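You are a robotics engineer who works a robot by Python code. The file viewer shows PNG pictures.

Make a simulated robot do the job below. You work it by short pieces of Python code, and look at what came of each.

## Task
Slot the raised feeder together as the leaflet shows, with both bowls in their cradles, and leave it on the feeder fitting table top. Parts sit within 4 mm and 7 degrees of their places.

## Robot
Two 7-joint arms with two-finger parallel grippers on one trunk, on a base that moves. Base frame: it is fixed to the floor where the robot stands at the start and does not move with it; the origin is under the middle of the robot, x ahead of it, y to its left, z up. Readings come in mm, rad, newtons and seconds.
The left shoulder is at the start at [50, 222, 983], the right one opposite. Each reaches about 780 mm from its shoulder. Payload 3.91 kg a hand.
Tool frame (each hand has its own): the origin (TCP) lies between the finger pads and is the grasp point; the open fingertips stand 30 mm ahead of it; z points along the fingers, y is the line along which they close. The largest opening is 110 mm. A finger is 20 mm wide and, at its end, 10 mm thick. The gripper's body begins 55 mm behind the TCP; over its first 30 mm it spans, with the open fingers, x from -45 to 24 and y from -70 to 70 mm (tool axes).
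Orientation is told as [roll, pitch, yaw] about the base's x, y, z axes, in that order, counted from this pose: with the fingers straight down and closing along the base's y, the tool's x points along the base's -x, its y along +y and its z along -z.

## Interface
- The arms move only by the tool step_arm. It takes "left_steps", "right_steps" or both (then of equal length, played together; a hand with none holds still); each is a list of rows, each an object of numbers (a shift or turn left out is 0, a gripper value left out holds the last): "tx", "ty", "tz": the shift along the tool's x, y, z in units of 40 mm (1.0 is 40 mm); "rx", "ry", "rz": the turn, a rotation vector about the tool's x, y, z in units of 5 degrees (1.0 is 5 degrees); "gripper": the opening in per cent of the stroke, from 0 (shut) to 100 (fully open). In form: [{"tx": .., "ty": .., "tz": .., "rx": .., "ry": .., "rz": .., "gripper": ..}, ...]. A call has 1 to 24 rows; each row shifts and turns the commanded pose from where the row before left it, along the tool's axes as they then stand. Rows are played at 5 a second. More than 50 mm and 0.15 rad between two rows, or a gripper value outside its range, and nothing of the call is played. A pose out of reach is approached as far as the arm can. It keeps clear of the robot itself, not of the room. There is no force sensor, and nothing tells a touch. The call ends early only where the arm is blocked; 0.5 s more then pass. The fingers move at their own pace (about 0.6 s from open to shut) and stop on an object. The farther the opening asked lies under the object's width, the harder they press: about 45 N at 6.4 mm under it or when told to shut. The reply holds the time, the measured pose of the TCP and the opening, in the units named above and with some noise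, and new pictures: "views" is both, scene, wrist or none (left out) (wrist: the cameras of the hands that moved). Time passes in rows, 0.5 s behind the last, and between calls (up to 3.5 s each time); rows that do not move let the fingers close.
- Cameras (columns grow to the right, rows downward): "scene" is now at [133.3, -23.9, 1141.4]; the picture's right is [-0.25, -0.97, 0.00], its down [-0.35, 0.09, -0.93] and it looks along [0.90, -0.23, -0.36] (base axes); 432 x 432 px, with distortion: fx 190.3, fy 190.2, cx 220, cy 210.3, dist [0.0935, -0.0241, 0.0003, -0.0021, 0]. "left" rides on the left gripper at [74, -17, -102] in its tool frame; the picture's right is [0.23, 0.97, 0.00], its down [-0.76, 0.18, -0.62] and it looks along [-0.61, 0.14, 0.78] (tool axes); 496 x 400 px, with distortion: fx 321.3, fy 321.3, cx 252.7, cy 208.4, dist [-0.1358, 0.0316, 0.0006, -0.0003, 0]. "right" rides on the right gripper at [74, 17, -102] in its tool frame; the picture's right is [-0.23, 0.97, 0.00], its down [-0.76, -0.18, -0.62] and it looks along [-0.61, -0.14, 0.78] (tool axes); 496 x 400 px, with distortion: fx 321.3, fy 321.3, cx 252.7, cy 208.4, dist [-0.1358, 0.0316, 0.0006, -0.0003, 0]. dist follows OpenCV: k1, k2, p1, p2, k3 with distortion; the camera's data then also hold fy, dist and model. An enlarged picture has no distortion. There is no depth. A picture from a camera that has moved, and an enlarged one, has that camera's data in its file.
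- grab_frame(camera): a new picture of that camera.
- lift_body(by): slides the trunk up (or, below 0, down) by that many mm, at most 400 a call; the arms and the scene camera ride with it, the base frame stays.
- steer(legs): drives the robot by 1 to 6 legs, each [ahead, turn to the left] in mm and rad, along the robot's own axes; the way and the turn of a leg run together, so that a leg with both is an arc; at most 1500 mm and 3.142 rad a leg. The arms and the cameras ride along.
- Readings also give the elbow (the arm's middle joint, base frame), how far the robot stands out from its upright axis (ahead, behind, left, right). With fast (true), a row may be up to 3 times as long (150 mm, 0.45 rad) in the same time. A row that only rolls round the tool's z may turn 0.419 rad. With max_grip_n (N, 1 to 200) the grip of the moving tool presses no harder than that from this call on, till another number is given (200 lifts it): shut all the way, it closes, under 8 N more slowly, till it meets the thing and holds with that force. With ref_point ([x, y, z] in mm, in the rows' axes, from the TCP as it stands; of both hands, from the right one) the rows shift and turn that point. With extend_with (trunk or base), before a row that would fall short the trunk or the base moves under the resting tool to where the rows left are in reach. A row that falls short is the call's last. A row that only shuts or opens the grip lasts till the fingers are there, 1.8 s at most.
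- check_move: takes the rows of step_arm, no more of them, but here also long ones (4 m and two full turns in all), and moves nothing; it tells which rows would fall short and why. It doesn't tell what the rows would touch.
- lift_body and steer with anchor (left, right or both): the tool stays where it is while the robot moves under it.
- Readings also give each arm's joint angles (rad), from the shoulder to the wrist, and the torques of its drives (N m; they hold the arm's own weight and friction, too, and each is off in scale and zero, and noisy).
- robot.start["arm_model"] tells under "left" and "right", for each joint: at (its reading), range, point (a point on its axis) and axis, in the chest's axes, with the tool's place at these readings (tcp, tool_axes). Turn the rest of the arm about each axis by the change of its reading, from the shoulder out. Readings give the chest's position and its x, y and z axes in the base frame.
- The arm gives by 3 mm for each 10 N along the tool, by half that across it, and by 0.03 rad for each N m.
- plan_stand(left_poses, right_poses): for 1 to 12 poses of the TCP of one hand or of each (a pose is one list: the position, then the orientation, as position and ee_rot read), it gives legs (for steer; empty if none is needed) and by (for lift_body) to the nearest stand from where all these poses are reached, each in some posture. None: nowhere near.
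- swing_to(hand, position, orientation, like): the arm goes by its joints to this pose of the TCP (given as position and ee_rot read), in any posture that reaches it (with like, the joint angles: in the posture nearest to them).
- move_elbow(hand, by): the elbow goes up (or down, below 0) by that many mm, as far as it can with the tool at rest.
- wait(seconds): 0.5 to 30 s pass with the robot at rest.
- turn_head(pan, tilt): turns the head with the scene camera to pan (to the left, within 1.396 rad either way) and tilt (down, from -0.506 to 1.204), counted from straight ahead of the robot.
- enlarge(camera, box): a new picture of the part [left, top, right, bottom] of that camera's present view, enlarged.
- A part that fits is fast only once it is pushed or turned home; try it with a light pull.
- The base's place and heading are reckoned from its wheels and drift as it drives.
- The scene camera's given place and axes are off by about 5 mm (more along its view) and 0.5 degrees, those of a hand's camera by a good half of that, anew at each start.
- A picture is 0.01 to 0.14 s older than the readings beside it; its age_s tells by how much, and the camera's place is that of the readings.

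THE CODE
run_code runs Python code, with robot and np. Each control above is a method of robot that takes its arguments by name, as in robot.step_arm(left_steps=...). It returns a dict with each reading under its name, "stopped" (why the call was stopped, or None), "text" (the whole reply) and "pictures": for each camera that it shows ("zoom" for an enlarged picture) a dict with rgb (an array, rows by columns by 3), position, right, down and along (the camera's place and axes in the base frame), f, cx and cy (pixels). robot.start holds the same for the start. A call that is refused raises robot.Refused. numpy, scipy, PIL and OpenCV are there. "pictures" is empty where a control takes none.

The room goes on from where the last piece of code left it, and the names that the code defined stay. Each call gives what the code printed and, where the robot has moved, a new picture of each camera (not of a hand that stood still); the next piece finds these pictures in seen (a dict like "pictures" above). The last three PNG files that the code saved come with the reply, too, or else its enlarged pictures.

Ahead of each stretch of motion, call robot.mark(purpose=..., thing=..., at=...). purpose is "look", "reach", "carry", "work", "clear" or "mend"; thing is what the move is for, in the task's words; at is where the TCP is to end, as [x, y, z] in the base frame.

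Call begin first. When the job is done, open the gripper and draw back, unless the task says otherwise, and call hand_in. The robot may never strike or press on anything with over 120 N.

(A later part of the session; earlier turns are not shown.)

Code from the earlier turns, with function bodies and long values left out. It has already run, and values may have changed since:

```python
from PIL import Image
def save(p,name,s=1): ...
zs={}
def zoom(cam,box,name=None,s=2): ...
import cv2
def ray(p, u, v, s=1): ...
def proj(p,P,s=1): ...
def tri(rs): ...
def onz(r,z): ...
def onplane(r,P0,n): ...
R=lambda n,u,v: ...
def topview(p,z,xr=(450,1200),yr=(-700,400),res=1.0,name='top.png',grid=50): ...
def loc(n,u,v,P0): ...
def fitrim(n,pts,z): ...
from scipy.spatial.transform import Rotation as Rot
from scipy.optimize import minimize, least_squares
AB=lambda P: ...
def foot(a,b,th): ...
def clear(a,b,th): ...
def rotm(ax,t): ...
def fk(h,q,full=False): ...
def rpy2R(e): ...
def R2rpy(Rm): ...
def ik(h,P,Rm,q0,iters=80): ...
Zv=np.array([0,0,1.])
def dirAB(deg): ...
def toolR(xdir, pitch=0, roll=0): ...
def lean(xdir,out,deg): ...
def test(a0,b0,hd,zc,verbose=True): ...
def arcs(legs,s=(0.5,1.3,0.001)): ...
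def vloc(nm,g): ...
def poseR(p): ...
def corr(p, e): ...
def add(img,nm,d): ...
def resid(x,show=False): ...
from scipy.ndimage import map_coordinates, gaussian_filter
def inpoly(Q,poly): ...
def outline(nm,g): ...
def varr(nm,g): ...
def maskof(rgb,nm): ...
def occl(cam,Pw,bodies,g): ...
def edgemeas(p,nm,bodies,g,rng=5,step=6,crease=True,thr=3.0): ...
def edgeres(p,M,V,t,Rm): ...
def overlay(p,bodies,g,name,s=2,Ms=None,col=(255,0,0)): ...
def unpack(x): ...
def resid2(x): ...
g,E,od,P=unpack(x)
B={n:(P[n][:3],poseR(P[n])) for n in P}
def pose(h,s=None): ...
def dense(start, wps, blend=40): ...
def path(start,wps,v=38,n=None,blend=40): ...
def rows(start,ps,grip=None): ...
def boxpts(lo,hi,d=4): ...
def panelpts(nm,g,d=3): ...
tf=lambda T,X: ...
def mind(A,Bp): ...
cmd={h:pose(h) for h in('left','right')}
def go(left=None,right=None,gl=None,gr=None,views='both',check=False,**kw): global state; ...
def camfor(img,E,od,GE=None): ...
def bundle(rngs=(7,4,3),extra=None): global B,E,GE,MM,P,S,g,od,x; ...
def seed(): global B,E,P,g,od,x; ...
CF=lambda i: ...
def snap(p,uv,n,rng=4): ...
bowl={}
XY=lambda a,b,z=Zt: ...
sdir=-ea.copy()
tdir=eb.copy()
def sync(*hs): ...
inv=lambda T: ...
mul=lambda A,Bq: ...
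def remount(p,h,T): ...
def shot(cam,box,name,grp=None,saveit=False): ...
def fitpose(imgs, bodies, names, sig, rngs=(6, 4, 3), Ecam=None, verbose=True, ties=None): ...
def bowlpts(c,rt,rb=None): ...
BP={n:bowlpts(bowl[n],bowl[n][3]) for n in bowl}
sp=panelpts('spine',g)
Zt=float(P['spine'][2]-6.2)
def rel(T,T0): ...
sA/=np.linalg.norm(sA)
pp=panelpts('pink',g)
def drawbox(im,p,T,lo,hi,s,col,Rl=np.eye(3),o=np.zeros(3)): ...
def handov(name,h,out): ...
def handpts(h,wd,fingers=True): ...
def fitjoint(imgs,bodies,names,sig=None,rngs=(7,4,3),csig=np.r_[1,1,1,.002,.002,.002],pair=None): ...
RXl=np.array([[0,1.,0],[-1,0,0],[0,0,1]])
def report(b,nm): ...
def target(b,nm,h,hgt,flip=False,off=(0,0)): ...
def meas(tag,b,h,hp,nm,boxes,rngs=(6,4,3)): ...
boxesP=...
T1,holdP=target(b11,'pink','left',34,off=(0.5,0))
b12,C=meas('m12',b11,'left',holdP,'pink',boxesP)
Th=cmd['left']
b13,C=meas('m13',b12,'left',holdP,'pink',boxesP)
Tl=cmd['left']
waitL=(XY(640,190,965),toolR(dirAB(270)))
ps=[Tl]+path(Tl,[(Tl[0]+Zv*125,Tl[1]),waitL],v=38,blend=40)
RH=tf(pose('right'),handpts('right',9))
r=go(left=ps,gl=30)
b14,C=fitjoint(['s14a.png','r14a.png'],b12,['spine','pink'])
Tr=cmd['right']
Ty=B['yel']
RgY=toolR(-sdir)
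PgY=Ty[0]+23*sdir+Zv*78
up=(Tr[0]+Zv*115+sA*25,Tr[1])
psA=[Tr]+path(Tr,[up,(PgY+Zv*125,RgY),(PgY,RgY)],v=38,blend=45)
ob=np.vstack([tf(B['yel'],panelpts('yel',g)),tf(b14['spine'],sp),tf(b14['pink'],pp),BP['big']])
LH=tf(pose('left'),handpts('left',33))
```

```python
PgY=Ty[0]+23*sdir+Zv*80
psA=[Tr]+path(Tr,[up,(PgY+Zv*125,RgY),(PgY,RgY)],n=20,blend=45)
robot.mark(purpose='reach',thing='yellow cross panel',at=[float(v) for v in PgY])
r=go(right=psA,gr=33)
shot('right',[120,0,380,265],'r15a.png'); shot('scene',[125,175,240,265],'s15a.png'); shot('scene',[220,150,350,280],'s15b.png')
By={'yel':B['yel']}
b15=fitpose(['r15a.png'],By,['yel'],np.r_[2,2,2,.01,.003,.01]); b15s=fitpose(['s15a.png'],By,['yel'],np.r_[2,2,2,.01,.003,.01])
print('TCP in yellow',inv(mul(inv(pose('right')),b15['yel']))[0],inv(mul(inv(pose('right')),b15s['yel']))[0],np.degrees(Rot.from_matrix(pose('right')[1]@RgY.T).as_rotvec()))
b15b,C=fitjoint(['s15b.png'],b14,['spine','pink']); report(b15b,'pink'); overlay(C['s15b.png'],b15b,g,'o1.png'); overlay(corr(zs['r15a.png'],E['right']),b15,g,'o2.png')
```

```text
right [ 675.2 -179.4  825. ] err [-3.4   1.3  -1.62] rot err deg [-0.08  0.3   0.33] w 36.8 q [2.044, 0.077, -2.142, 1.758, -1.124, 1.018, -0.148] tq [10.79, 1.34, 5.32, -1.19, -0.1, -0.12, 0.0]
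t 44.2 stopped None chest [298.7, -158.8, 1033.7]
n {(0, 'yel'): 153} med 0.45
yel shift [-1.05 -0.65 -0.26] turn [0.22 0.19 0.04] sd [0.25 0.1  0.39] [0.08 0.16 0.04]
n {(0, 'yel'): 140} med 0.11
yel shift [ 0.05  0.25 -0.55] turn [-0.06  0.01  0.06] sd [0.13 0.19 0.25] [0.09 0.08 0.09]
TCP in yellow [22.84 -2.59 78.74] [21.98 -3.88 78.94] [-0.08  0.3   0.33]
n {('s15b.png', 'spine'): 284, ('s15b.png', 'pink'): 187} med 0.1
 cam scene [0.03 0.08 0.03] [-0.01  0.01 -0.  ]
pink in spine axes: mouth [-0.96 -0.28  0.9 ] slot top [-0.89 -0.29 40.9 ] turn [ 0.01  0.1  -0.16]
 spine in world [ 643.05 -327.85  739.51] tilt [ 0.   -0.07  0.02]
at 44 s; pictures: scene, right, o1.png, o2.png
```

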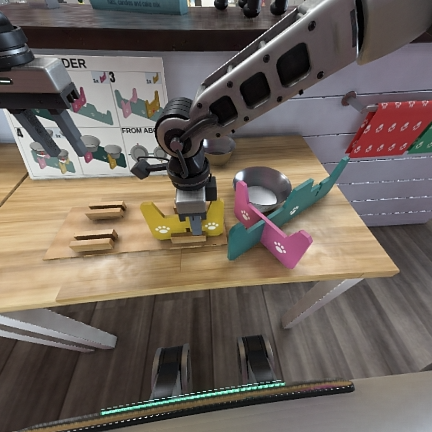

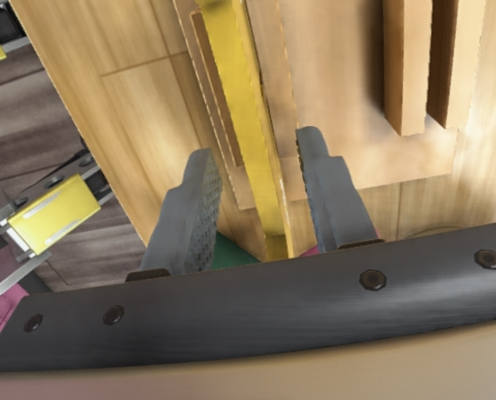

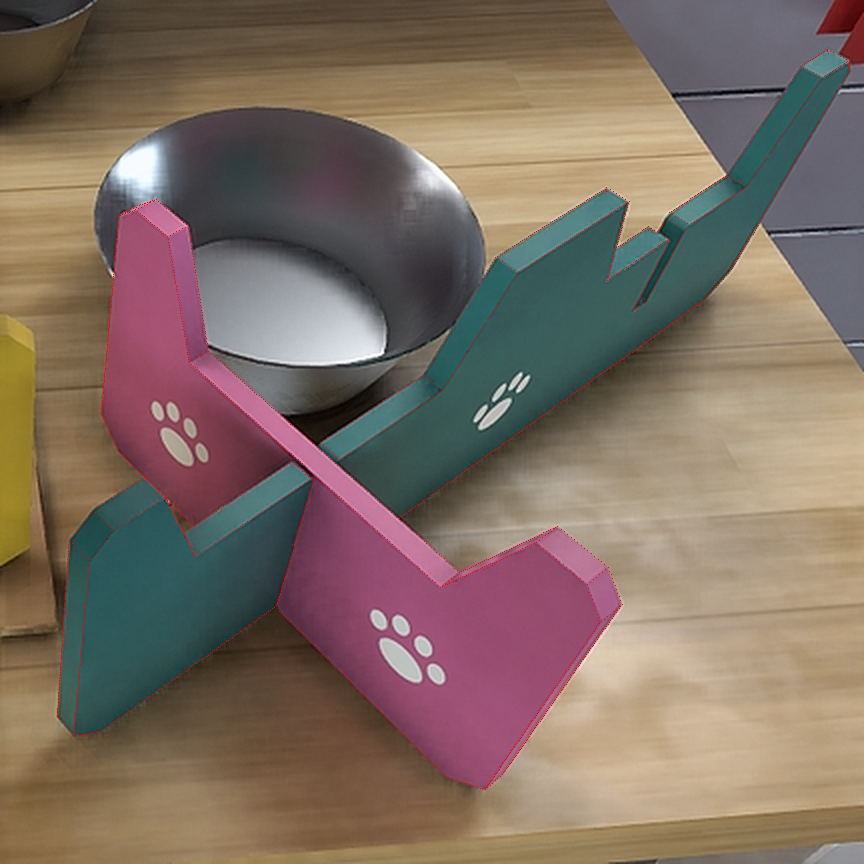

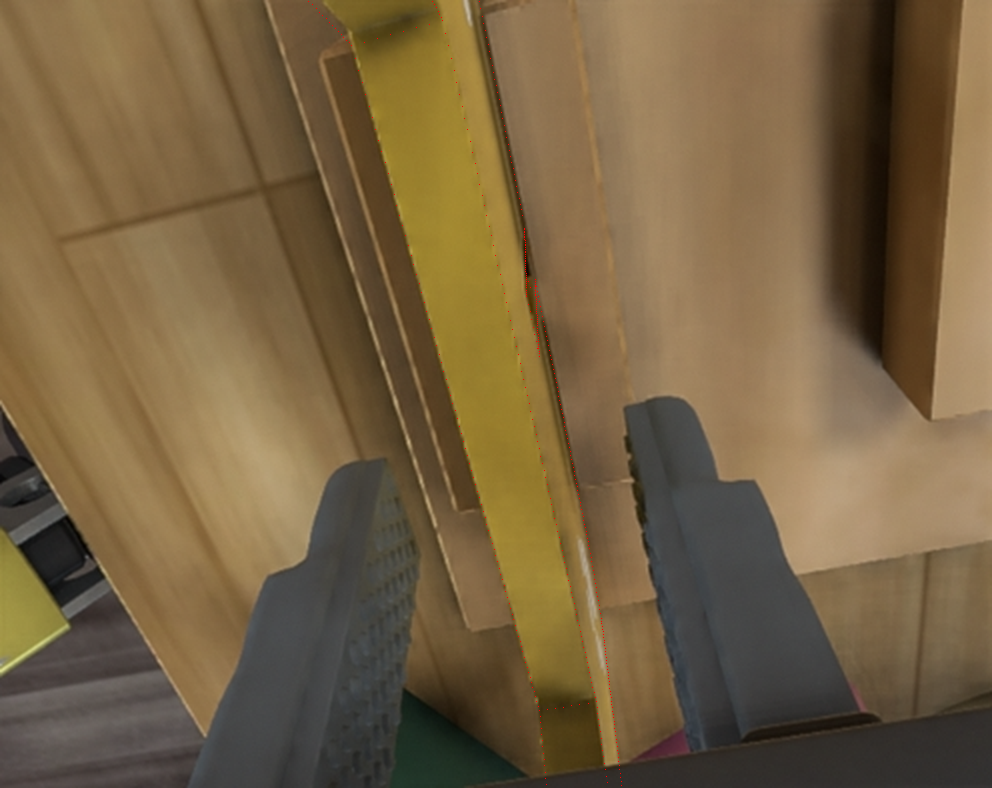

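```python
sync('right'); T=(cmd['right'][0]+tdir*2.4+Zv*0.5,cmd['right'][1])
r=go(right=[T,T],gr={0:20,1:0},views='none')
shot('right',[120,0,380,265],'r16a.png'); shot('scene',[125,175,240,265],'s16a.png')
b16,C=fitjoint(['r16a.png','s16a.png'],By,['yel']); holdY=mul(inv(pose('right')),b16['yel']); print(inv(holdY)[0])
bA=b15b; sync('right'); Tr=cmd['right']; Tfin=mul(mul(bA['spine'],(np.array([g['D'],0,0]),RXl)),inv(holdY)); print(Tfin[0],AB(Tfin[0]),Tfin[1][:,0])
ps=path(Tr,[(Tr[0]+Zv*152,Tr[1]),(Tfin[0]+Zv*158,Tfin[1]),(Tfin[0]+Zv*88,Tfin[1])],n=22,blend=40)
yp=panelpts('yel',g); ob=np.vstack([tf(bA['spine'],sp),tf(bA['pink'],pp),BP['big']])
print([round(mind(tf(mul(T,holdY),yp),ob)) for T in ps]); print([round(mind(tf(T,handpts('right',9)),LH)) for T in ps])
down=[(Tfin[0]+Zv*h,Tfin[1]) for h in(60,30,0)]
print([round(mind(tf(T,handpts('right',9)),ob)) for T in down],[round(mind(tf(mul(T,holdY),yp),BP['big'])) for T in down])
go(right=ps+down[1:],check=True)
```

```text
right [ 677.9 -181.7  826. ] err [ 0.32 -2.03  0.5 ] rot err deg [ 0.01  0.11 -0.  ] w 8.3 q [2.042, 0.079, -2.142, 1.747, -1.121, 1.025, -0.159] tq [10.99, 1.82, 5.3, -1.54, -0.11, -0.03, -0.01]
t 44.9 stopped None chest [298.7, -158.8, 1033.7]
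n {('r16a.png', 'yel'): 136, ('s16a.png', 'yel'): 151} med 0.21
 cam right [ 0.68 -0.32  0.25] [-0.05 -0.05 -0.05]
 cam scene [ 0.03  0.26 -0.7 ] [ 0.07 -0.04  0.03]
[24.2  -0.39 79.15]
[ 702.44 -509.74  818.87] [101.55 177.16] [ 0.9   0.43 -0.  ]
[56, 56, 56, 56, 56, 57, 62, 56, 47, 40, 34, 33, 34, 34, 33, 34, 44, 51, 40, 23, 12, 9]
[91, 85, 72, 59, 55, 56, 66, 86, 114, 148, 182, 218, 254, 291, 330, 364, 389, 404, 409, 409, 409, 409]
[31, 10, 9] [18, 14, 14]
every row is in reach
at 45 s; pictures: scene, right, 117_zoom.png, 118_zoom.png
```

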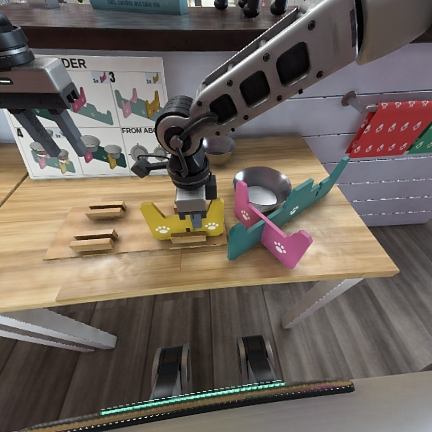

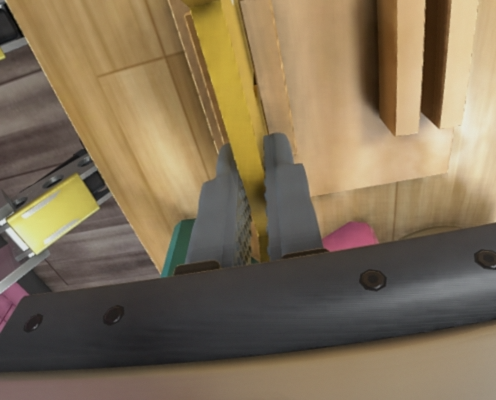

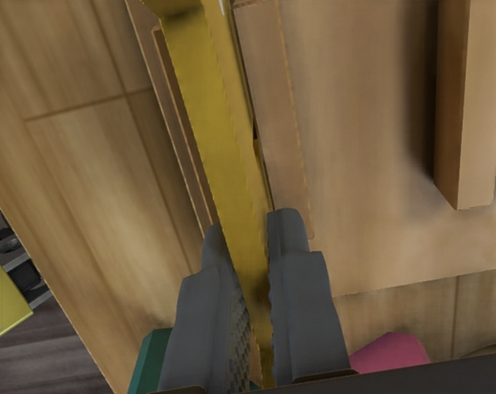

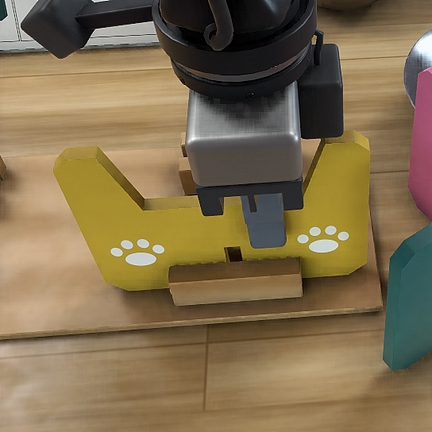

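```python
robot.mark(purpose='carry',thing='yellow cross panel',at=[float(v) for v in Tfin[0]])
r=go(right=ps+[ps[-1]],views='wrist')
boxesY=[('scene',[220,130,370,280]),('scene',[290,145,350,205]),('right',[50,0,290,190]),('right',[230,0,470,190])]
b17,C=meas('m17',bA,'right',holdY,'yel',boxesY,rngs=(8,4,3))
overlay(C['m171'],b17,g,'o1.png'); overlay(C['m173'],b17,g,'o2.png'); overlay(C['m170'],b17,g,'o3.png')
```

```text
right [ 702.  -508.3  904.1] err [-0.44  1.44 -2.77] rot err deg [ 0.3  -0.1   0.16] w 8.3 q [2.199, 1.025, -2.18, 1.778, -1.265, 1.457, 0.099] tq [9.9, -4.13, 6.96, -0.75, -0.02, -0.06, 0.01]
t 49.7 stopped None chest [299.8, -160.2, 1032.4]
yel in spine axes: mouth [-1.78  0.52 85.32] slot top [ -1.62   0.37 125.32] turn [0.22 0.23 0.16]
 spine in world [ 643.05 -327.85  739.51] tilt [ 0.   -0.07  0.02]
n {('m170', 'spine'): 190, ('m170', 'yel'): 91, ('m171', 'spine'): 169, ('m171', 'yel'): 176, ('m172', 'spine'): 140, ('m172', 'yel'): 192, ('m173', 'spine'): 104, ('m173', 'yel'): 113} med 0.24
 cam right [ 1.15  0.34 -0.22] [-0.   -0.12 -0.05]
 cam scene [-0.98  0.48  0.14] [ 0.01 -0.02 -0.13]
yel in spine axes: mouth [-0.95 -0.64 85.7 ] slot top [ -0.5   -0.75 125.7 ] turn [0.15 0.65 0.1 ]
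 spine in world [ 643.13 -326.66  739.48] tilt [-0.01 -0.1   0.08]
at 50 s; pictures: scene, right, o1.png, o2.png, o3.png
```

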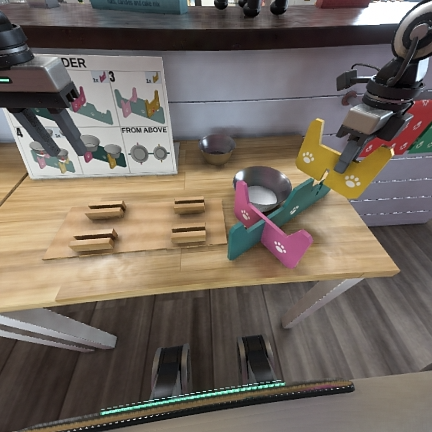

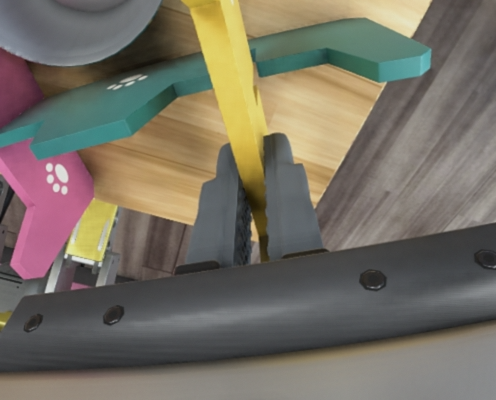

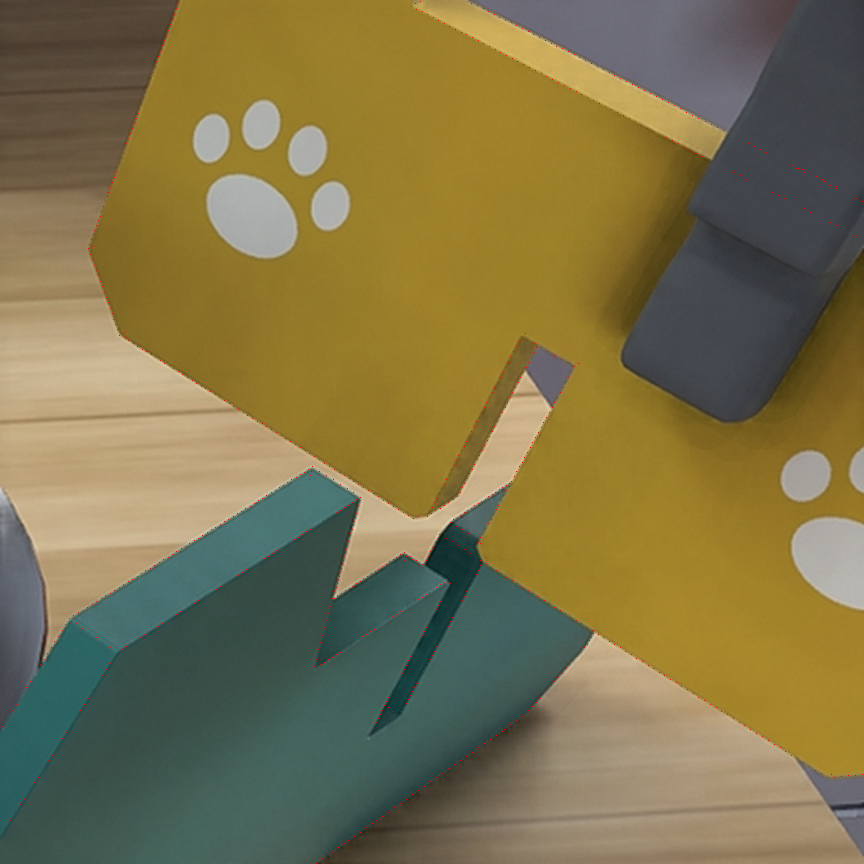

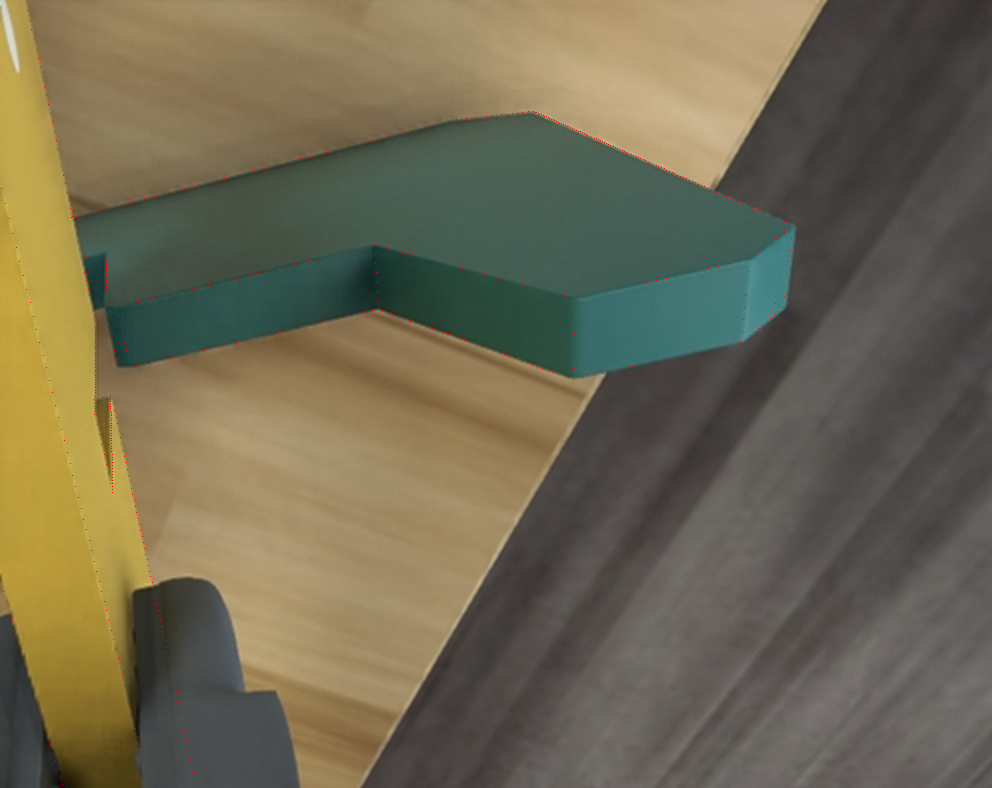

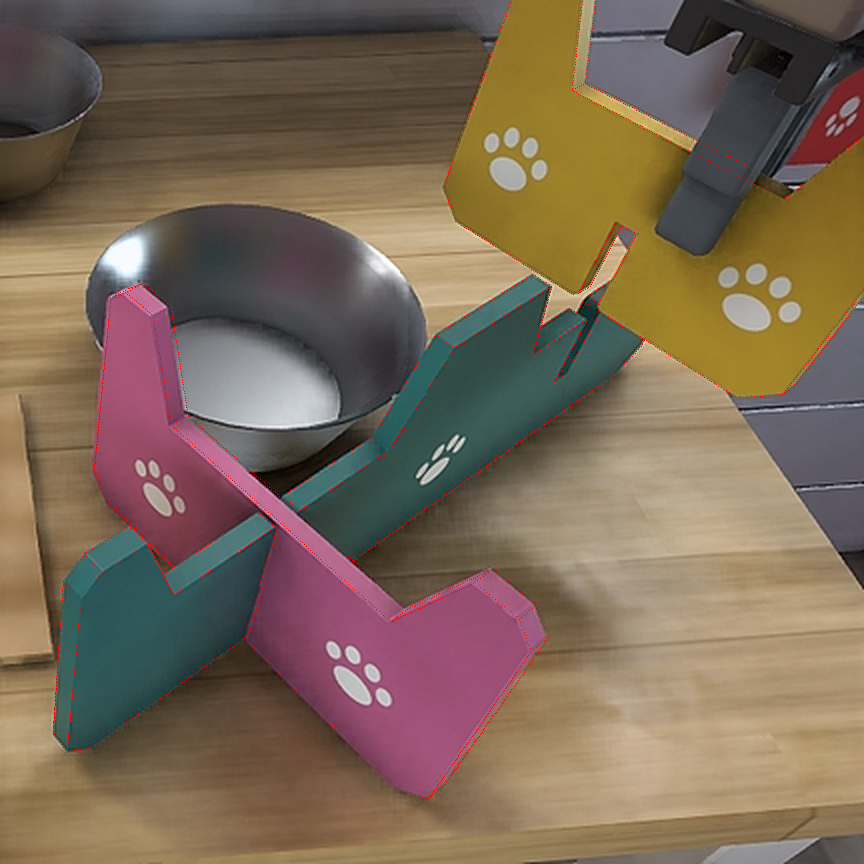

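```python
sync('right'); T0,holdY=target(b17,'yel','right',82,off=(-0.3,-0.1)); T1,_=target(b17,'yel','right',46,off=(-0.3,-0.1)); print(T1[0]-cmd['right'][0])
robot.mark(purpose='work',thing='yellow cross panel into the spine slot',at=[float(v) for v in T1[0]-Zv*46])
r=go(right=[T0]+path(T0,[T1],n=5),views='wrist')
boxesY=[('scene',[220,130,370,280]),('scene',[285,155,345,215]),('right',[30,0,290,200]),('right',[230,0,490,200])]
b18,C=meas('m18',b17,'right',holdY,'yel',boxesY)
overlay(C['m181'],b18,g,'o1.png'); overlay(C['m183'],b18,g,'o2.png')
```

```text
[  0.58   0.51 -39.64]
right [ 702.4 -508.9  865.1] err [-0.18 -1.11  0.64] rot err deg [ 0.11 -0.18  0.04] w 8.3 q [2.119, 1.028, -2.203, 1.805, -1.337, 1.365, 0.126] tq [9.58, -4.48, 6.89, -1.07, -0.01, -0.12, -0.08]
t 51.3 stopped None chest [299.7, -160.2, 1032.5]
yel in spine axes: mouth [ 0.59 -0.45 46.73] slot top [ 0.6  -0.6  86.73] turn [0.21 0.02 0.04]
 spine in world [ 643.13 -326.66  739.48] tilt [-0.01 -0.1   0.08]
n {('m180', 'spine'): 167, ('m180', 'yel'): 86, ('m181', 'spine'): 153, ('m181', 'yel'): 125, ('m182', 'spine'): 144, ('m182', 'yel'): 175, ('m183', 'spine'): 153, ('m183', 'yel'): 92} med 0.26
 cam right [ 0.62 -0.01 -0.  ] [ 0.   -0.15 -0.02]
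 cam scene [-0.58  0.21 -0.19] [ 0.04 -0.   -0.15]
yel in spine axes: mouth [-0.67  0.07 45.75] slot top [-0.6  -0.04 85.75] turn [0.16 0.1  0.08]
 spine in world [ 643.32 -327.41  739.8 ] tilt [-0.02 -0.18  0.05]
at 51 s; pictures: scene, right, o1.png, o2.png
```

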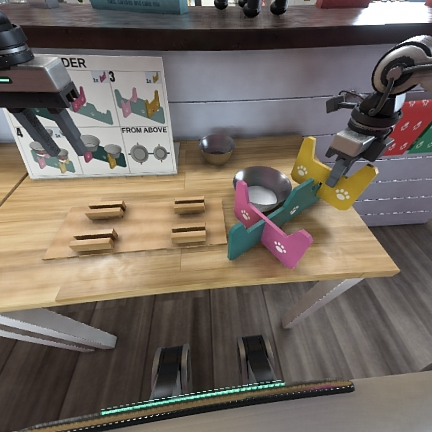

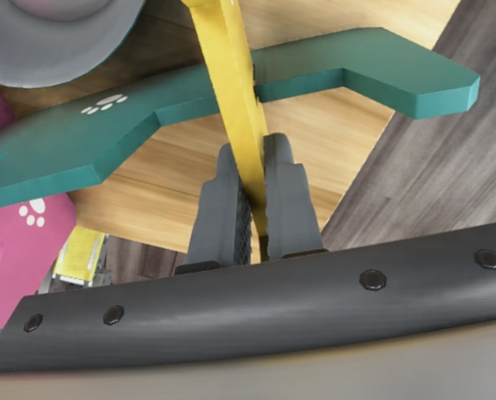

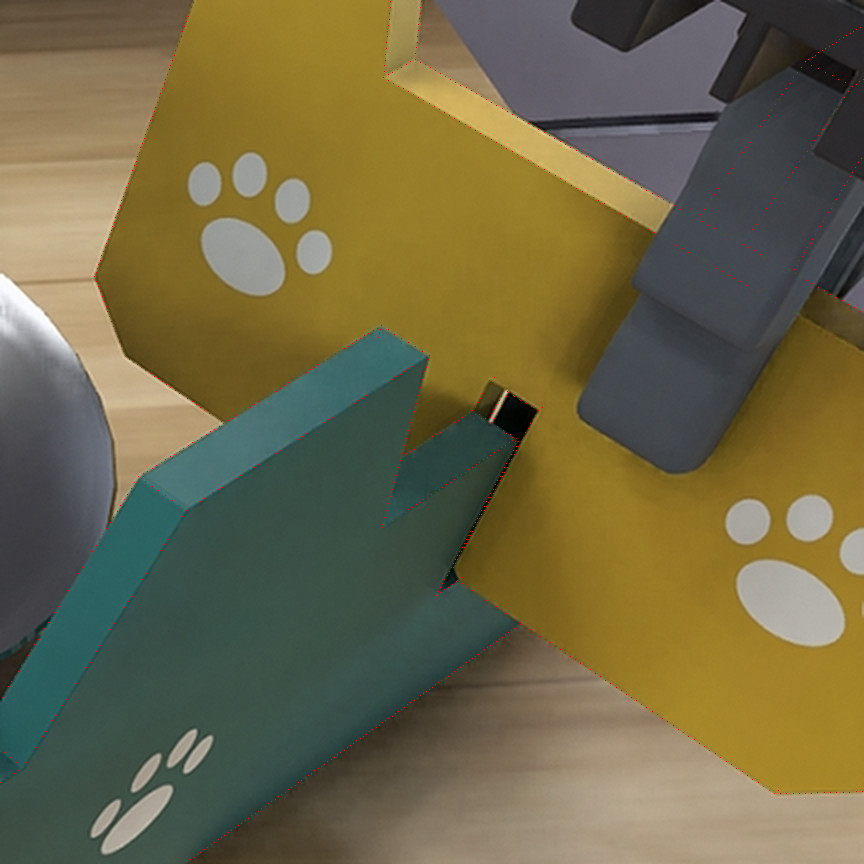

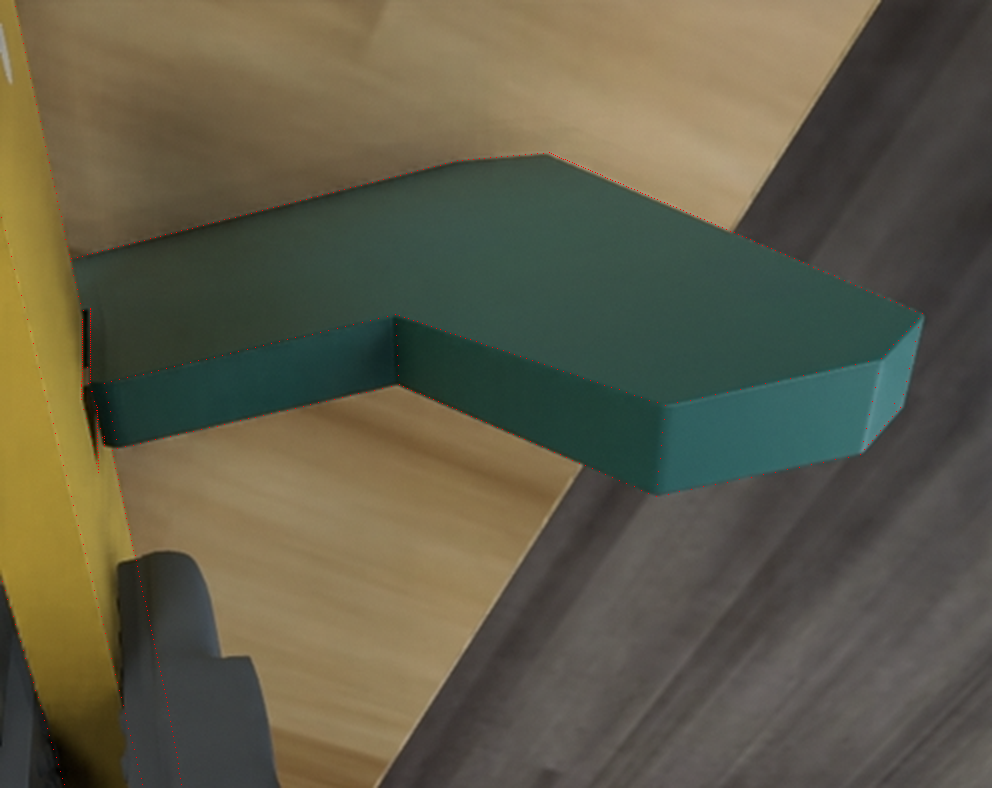

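```python
sync('right'); T1,holdY=target(b18,'yel','right',34,off=(-0.2,0)); T2,_=target(b18,'yel','right',-5,off=(-0.2,0)); print(T2[0]-cmd['right'][0])
r=go(right=path(cmd['right'],[T1],n=3)+path(T1,[T2],n=6),views='wrist')
boxesY=[('scene',[220,130,370,280]),('scene',[280,160,340,220]),('right',[10,0,290,220]),('right',[220,0,496,220])]
b19,C=meas('m19',b18,'right',holdY,'yel',boxesY)
overlay(C['m191'],b19,g,'o1.png'); overlay(C['m193'],b19,g,'o2.png')
```

```text
[  0.31  -0.35 -50.68]
right [ 702.3 -508.4  819.5] err [-0.41  0.85  5.08] rot err deg [-0.38 -0.16 -0.43] w 8.3 q [1.955, 1.038, -2.145, 1.803, -1.443, 1.302, 0.164] tq [7.11, -3.25, 4.73, -0.26, -0.14, -0.54, -0.03]
t 53.5 stopped None chest [299.1, -159.3, 1032.6]
yel in spine axes: mouth [-0.37 -0.03  0.08] slot top [-0.66 -0.02 40.08] turn [-0.02 -0.42 -0.43]
 spine in world [ 643.32 -327.41  739.8 ] tilt [-0.02 -0.18  0.05]
n {('m190', 'spine'): 165, ('m190', 'yel'): 79, ('m191', 'spine'): 175, ('m191', 'yel'): 114, ('m192', 'spine'): 114, ('m192', 'yel'): 143, ('m193', 'spine'): 179, ('m193', 'yel'): 89} med 0.2
 cam right [ 0.78 -0.39  0.12] [-0.03 -0.03  0.03]
 cam scene [-0.62  0.15 -0.63] [ 0.04 -0.05 -0.05]
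yel in spine axes: mouth [ 0.33 -0.07  0.09] slot top [ 0.04 -0.02 40.09] turn [-0.06 -0.41 -0.27]
 spine in world [ 643.39 -326.95  739.69] tilt [ 0.04 -0.08 -0.06]
at 54 s; pictures: scene, right, o1.png, o2.png
```

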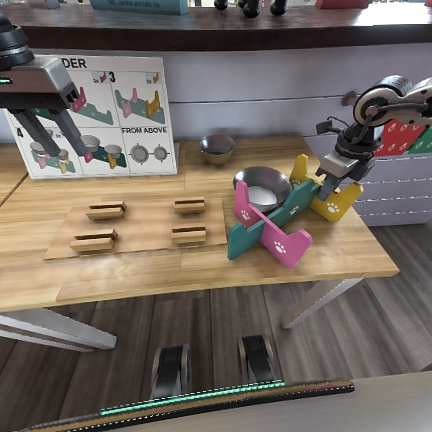

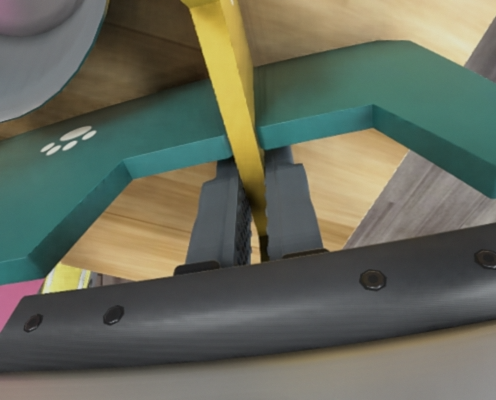

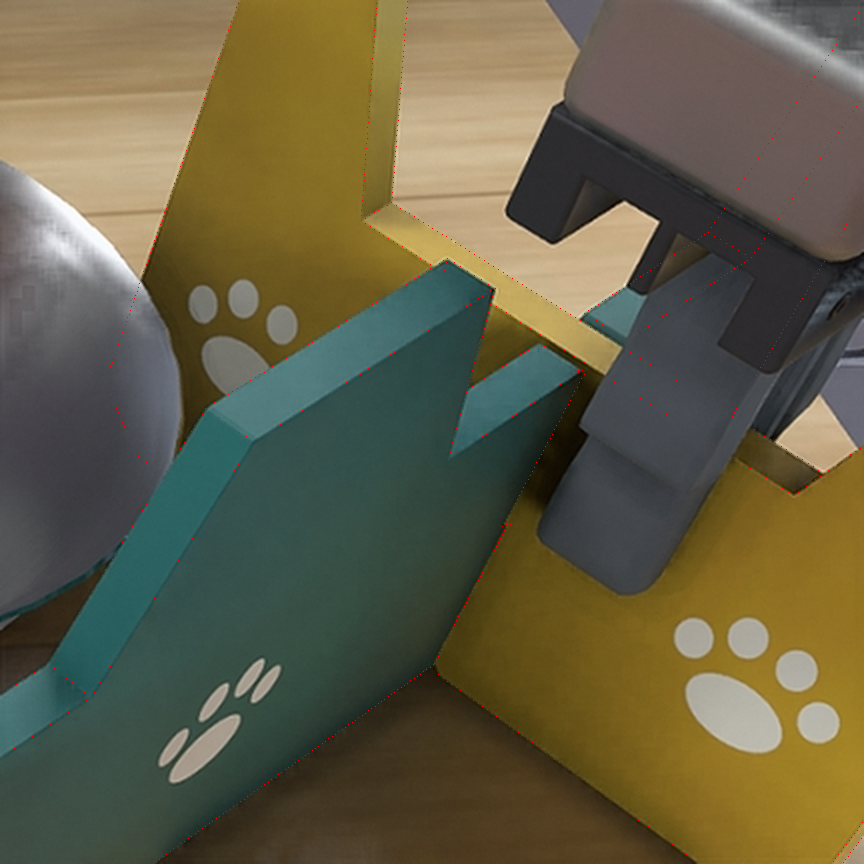

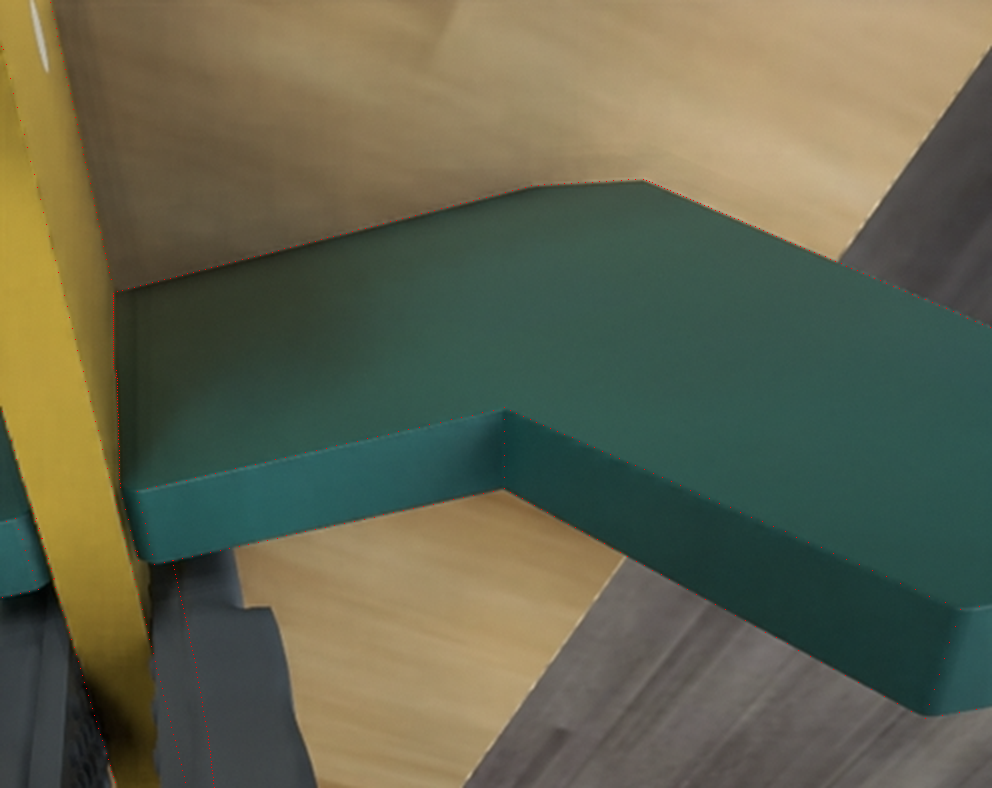

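```python
Tr=cmd['right']; T0=(Tr[0]+Zv*4.5,Tr[1])
RsB=lean(dirAB(345),dirAB(255),17.7); waitR=(XY(120,300,975),RsB)
ps=[T0,T0]+path(T0,[(T0[0]+Zv*115,T0[1]),waitR],v=36,blend=40)
bF=dict(b19); ob=np.vstack([tf(bF['spine'],sp),tf(bF['pink'],pp),tf(bF['yel'],yp),BP['big'],BP['small']])
print(len(ps),[round(mind(tf(T,handpts('right',28)),ob)) for T in ps])
go(right=ps,gr={1:25},check=True)
robot.mark(purpose='clear',thing='yellow cross panel',at=[float(v) for v in waitR[0]])
r=go(right=ps,gr={1:25})
shot('scene',[220,135,375,285],'s20a.png'); shot('scene',[225,155,305,235],'s20b.png',saveit=True)
b20,C=fitjoint(['s20a.png'],bF,['spine','pink','yel']); report(b20,'pink'); report(b20,'yel'); overlay(C['s20a.png'],b20,g,'o1.png')
```

```text
20 [9, 9, 9, 9, 16, 25, 39, 52, 52, 54, 59, 63, 63, 63, 66, 69, 74, 78, 80, 81]
every row is in reach
right [ 826.5 -505.3  975.7] err [-0.07 -0.16  0.7 ] rot err deg [-0.06 -0.01 -0.57] w 27.3 q [2.035, 0.843, -1.878, 1.393, -1.368, 1.375, -1.285] tq [11.61, -2.91, 6.81, -0.85, -0.13, -0.33, 0.01]
t 58.2 stopped None chest [299.9, -160.9, 1033.7]
n {('s20a.png', 'spine'): 213, ('s20a.png', 'pink'): 151, ('s20a.png', 'yel'): 75} med 0.11
 cam scene [-0.1  -0.   -0.01] [ 0.   -0.01 -0.  ]
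pink in spine axes: mouth [-1.03 -0.26  1.06] slot top [-0.98 -0.3  41.06] turn [ 0.06  0.07 -0.03]
 spine in world [ 643.2  -327.59  739.61] tilt [-0.01 -0.07 -0.12]
yel in spine axes: mouth [ 0.37  0.23 -0.06] slot top [ 0.07  0.22 39.94] turn [ 0.02 -0.43 -0.26]
 spine in world [ 643.2  -327.59  739.61] tilt [-0.01 -0.07 -0.12]
at 58 s; pictures: scene, right, s20b.png, o1.png
```

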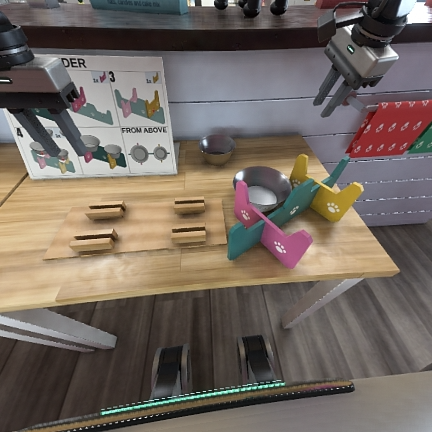

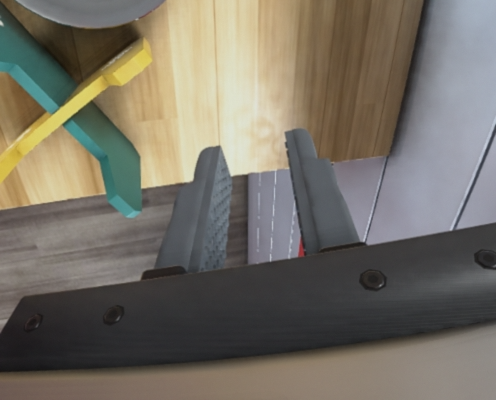

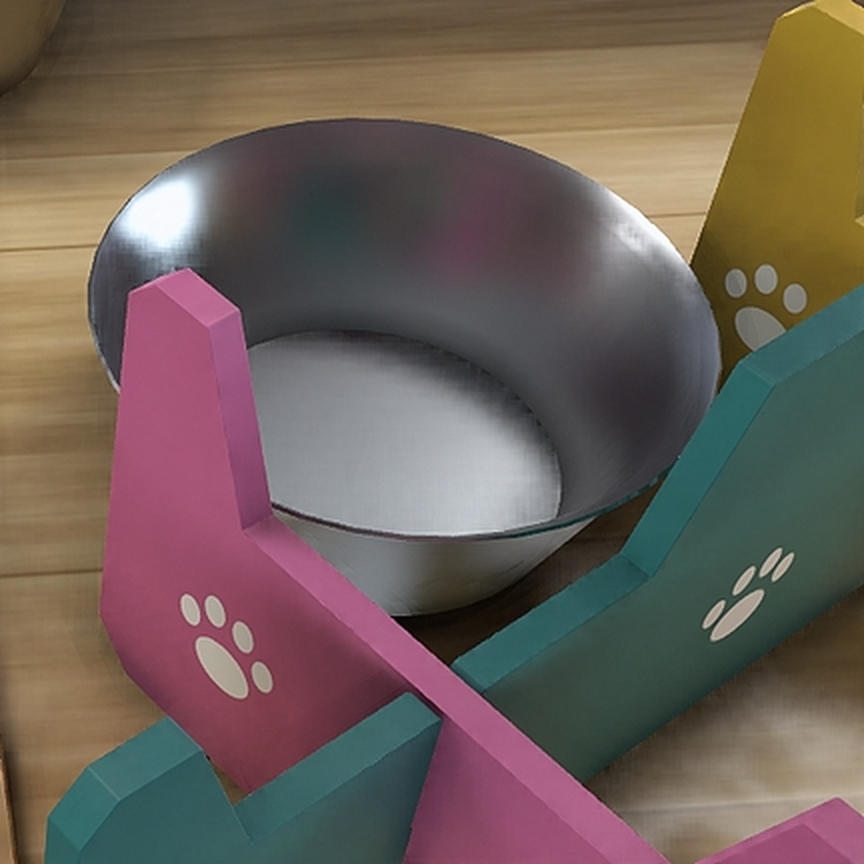

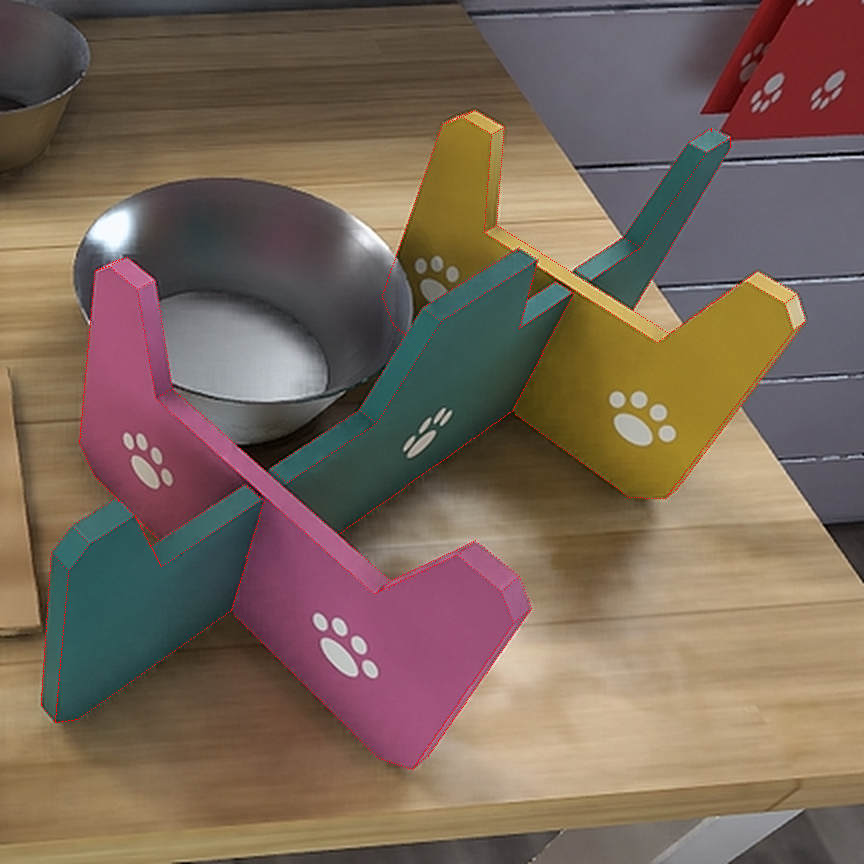

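```python
def circ(v,a):
    Rm=Rot.from_rotvec([v[4],v[5],0]).as_matrix(); return v[:3]+(v[3]*np.c_[np.cos(a),np.sin(a),0*a])@Rm.T
def rimmeas(p,v,bodies,rng,extra=None):
    a=np.linspace(0,2*np.pi,180,endpoint=False); Pw=circ(v,a); ok=(Pw-p['position'])@p['along']>25
    if bodies: ok&=~occl(p['position'],Pw,bodies,g)
    uv=proj(p,Pw); tg=proj(p,circ(v,a+.01))-uv; tg/=np.linalg.norm(tg,axis=1)[:,None]; n=np.c_[-tg[:,1],tg[:,0]]; Hh,Ww=p['rgb'].shape[:2]
    ok&=(uv[:,0]>rng+2)&(uv[:,0]<Ww-rng-3)&(uv[:,1]>rng+2)&(uv[:,1]<Hh-rng-3); out=[]
    img=gaussian_filter(p['rgb'].astype(float),(0.7,0.7,0)); s=np.arange(-rng,rng+.01,.25)
    for k in np.where(ok)[0]:
        pr=0
        for e in(-1.5,0,1.5):
            q=uv[k]+e*tg[k]+s[:,None]*n[k]; pr=pr+np.stack([map_coordinates(img[...,c],[q[:,1],q[:,0]],order=1,mode='nearest') for c in range(3)],1)/3
        gr=np.linalg.norm(pr[4:]-pr[:-4],axis=1); m=np.argmax(gr)
        if gr[m]>6 and 0<m<len(gr)-1: out.append((a[k],*(uv[k]+s[m+2]*n[k]),*n[k]))
    return np.array(out).reshape(-1,5)
def fitrim(cams,v0,sig,bodies=None,rngs=(7,4,3),out=None):
    v0=np.array(v0,float); v=v0.copy()
    for rng in rngs:
        M=[rimmeas(p,v,bodies[i] if isinstance(bodies,list) else bodies,rng) for i,p in enumerate(cams)]
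        def res(v):
            o=np.concatenate([((proj(p,circ(v,m[:,0]))-m[:,1:3])*m[:,3:5]).sum(1)/.8 for p,m in zip(cams,M) if len(m)]); o=np.sign(o)*np.sqrt(np.log1p(o*o))
            return np.r_[o,(v-v0)/sig]
        s=least_squares(res,v,x_scale='jac',max_nfev=30); v=s.x
    print('rim',v[:4],'tilt deg',np.degrees(v[4:]),'n',[len(m) for m in M],'med',round(float(np.median(abs(s.fun))),2))
    if out:
        for p,nm in zip(cams,out):
            if nm: drawrim(p,v,nm)
    return v
def drawrim(p,v,nm,rb=None):
    im=np.array(Image.fromarray(p['rgb']).resize((p['rgb'].shape[1]*2,p['rgb'].shape[0]*2),Image.LANCZOS)); a=np.linspace(0,2*np.pi,240); Q=circ(v,a)
    if rb: 
        w=v.copy(); w[:3]-=Rot.from_rotvec([v[4],v[5],0]).as_matrix()[:,2]*rb[1]; w[3]=rb[0]; Q=np.vstack([Q,circ(w,a)])
    for u,w in proj(p,Q[(Q-p['position'])@p['along']>25],2):
        if 0<=u<im.shape[1] and 0<=w<im.shape[0]: cv2.circle(im,(int(round(u)),int(round(w))),1,(255,0,0),-1)
    Image.fromarray(im).save(nm)
CE=lambda i: corr(zs[i],E[zs[i]['cam']])
vb=fitrim([CF('s2c.png'),CF('r2b.png'),CE('r6a.png'),CE('s20b.png')],np.r_[bowl['big'],0,0],np.r_[5,5,5,3,1e-4,1e-4],bodies=[None,None,None,b20])
vs=fitrim([CF('s2c.png'),CF('r2b.png'),CF('k3.png'),CF('e.png')],np.r_[bowl['small'][:2],vb[2],63,0,0],np.r_[5,5,3,3,1e-4,1e-4])
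print(Zt)
drawrim(CF('s2c.png'),vb,'o1.png',(54.8,vb[2]-Zt)); drawrim(CF('k3.png'),vs,'o2.png',(42.7,vs[2]-Zt)); drawrim(CE('r6a.png'),vb,'o3.png',(54.8,vb[2]-Zt))
```

```text
rim [ 776.87 -368.89  797.08   78.26] tilt deg [0. 0.] n [174, 177, 59, 147] med 0.56
rim [ 994.11 -285.89  797.95   62.19] tilt deg [-0.  0.] n [160, 108, 172, 149] med 0.32
740.5118044236415
at 58 s; pictures: o1.png, o2.png, o3.png
```

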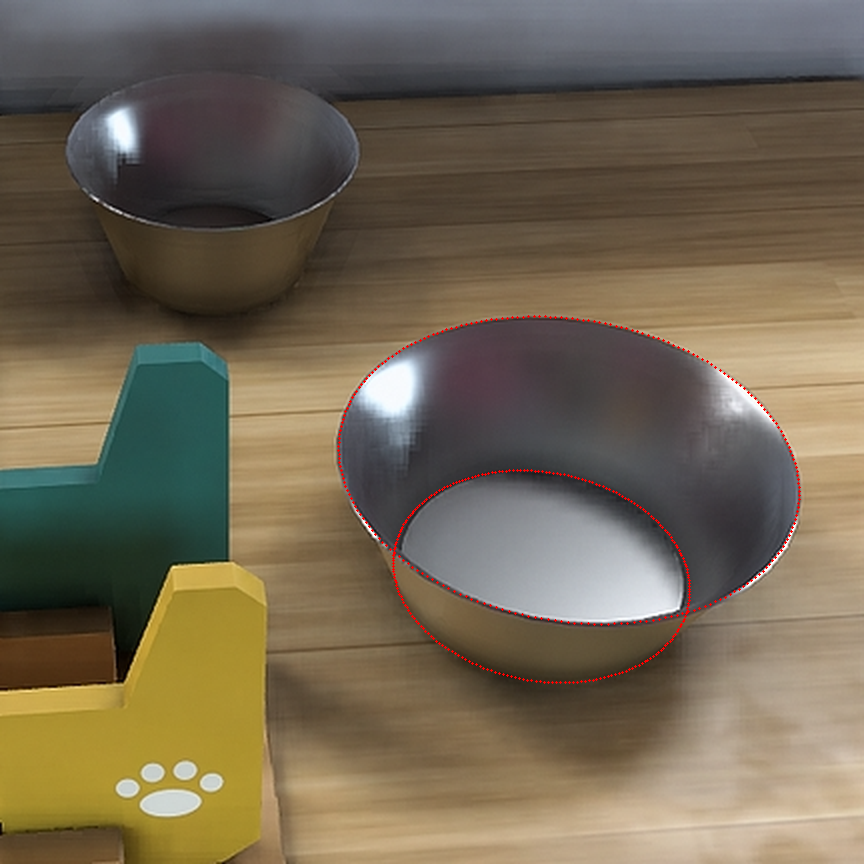

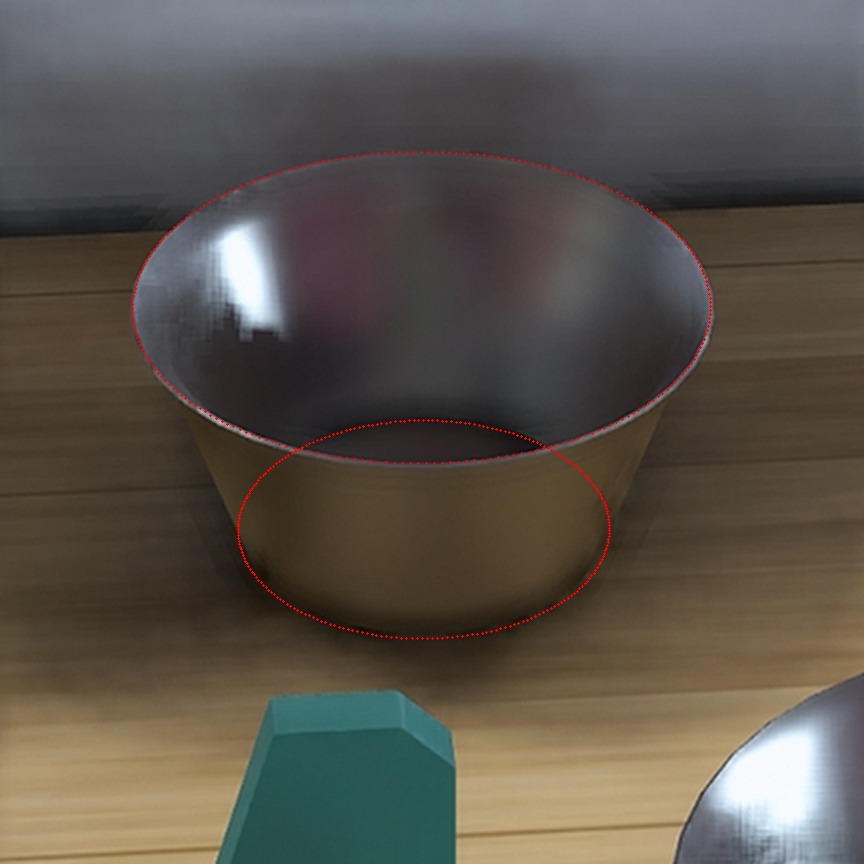

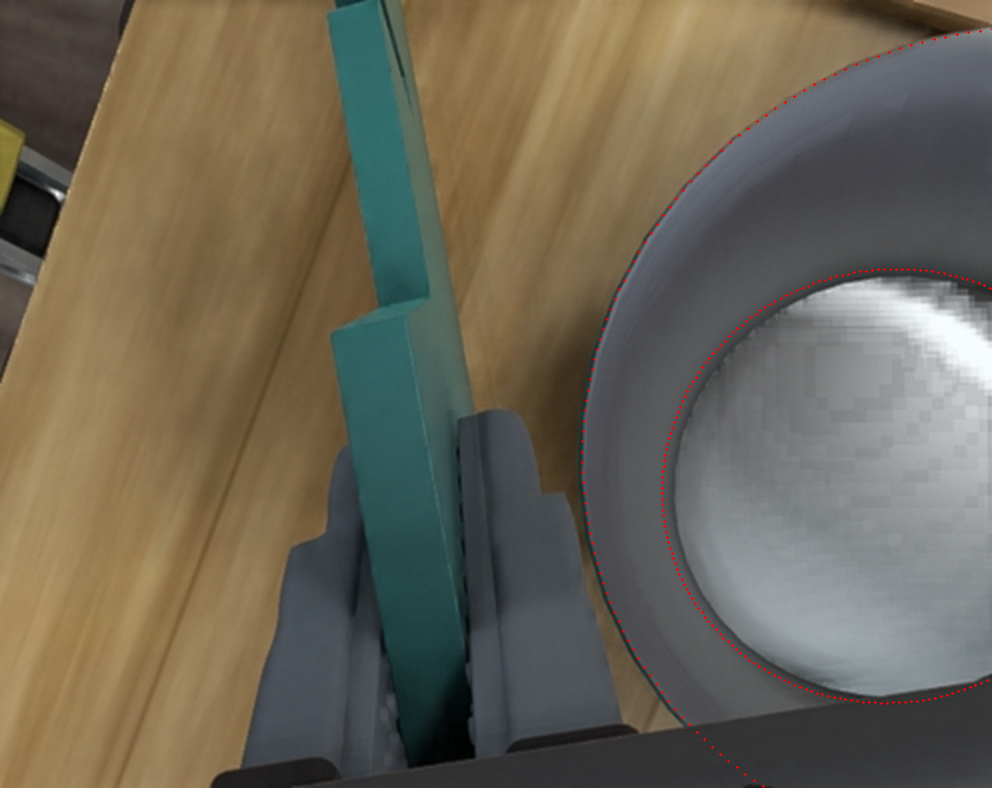

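```python
def bowlpts2(v,rb):
    a=np.linspace(0,2*np.pi,120); return np.vstack([np.c_[(rb+(v[3]-rb)*f)*np.cos(a),(rb+(v[3]-rb)*f)*np.sin(a),np.full(120,56.6*f)] for f in np.linspace(0,1,12)]+[np.c_[r*np.cos(a),r*np.sin(a),0*a] for r in np.arange(5,rb,5)])
bigL=bowlpts2(vb,54.8); smlL=bowlpts2(vs,42.7); Tbig=(np.r_[vb[:2],Zt],np.eye(3)); Tsml=(np.r_[vs[:2],Zt],np.eye(3))
phi=20; RbB=lean(dirAB(270+phi),dirAB(phi),22); Pb=Tbig[0]+75.0*dirAB(phi)+Zv*52
print(RbB[:,2]@dirAB(phi),AB(Pb))
sync('left'); Tl=cmd['left']
ps=path(Tl,[(Pb-RbB[:,2]*85,RbB),(Pb,RbB)],v=32,blend=40)
frame=np.vstack([tf(b20['spine'],sp),tf(b20['pink'],pp),tf(b20['yel'],yp)]); RH=tf(pose('right'),handpts('right',28))
print(len(ps),[round(mind(tf(T,handpts('left',33)),frame)) for T in ps],[round(mind(tf(T,handpts('left',33)),tf(Tbig,bigL))) for T in ps],[round(mind(tf(T,handpts('left',33)),RH)) for T in ps],[round(mind(tf(T,handpts('left',33)),tf(Tsml,smlL))) for T in ps],tf((Pb,RbB),handpts('left',33))[:,2].min()-Zt)
go(left=ps,check=True)
```

```text
-0.37460659341591207 [320.31 261.02]
16 [287, 273, 249, 220, 190, 161, 134, 108, 86, 71, 64, 64, 65, 55, 42, 38] [313, 299, 274, 244, 213, 184, 155, 127, 101, 78, 60, 39, 17, 15, 15, 15] [360, 347, 327, 302, 277, 254, 231, 209, 190, 172, 158, 153, 158, 157, 157, 157] [317, 304, 283, 257, 232, 209, 188, 169, 149, 128, 111, 100, 81, 65, 58, 57] 14.257409637474666
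every row is in reach
at 58 s; pictures: scene
```

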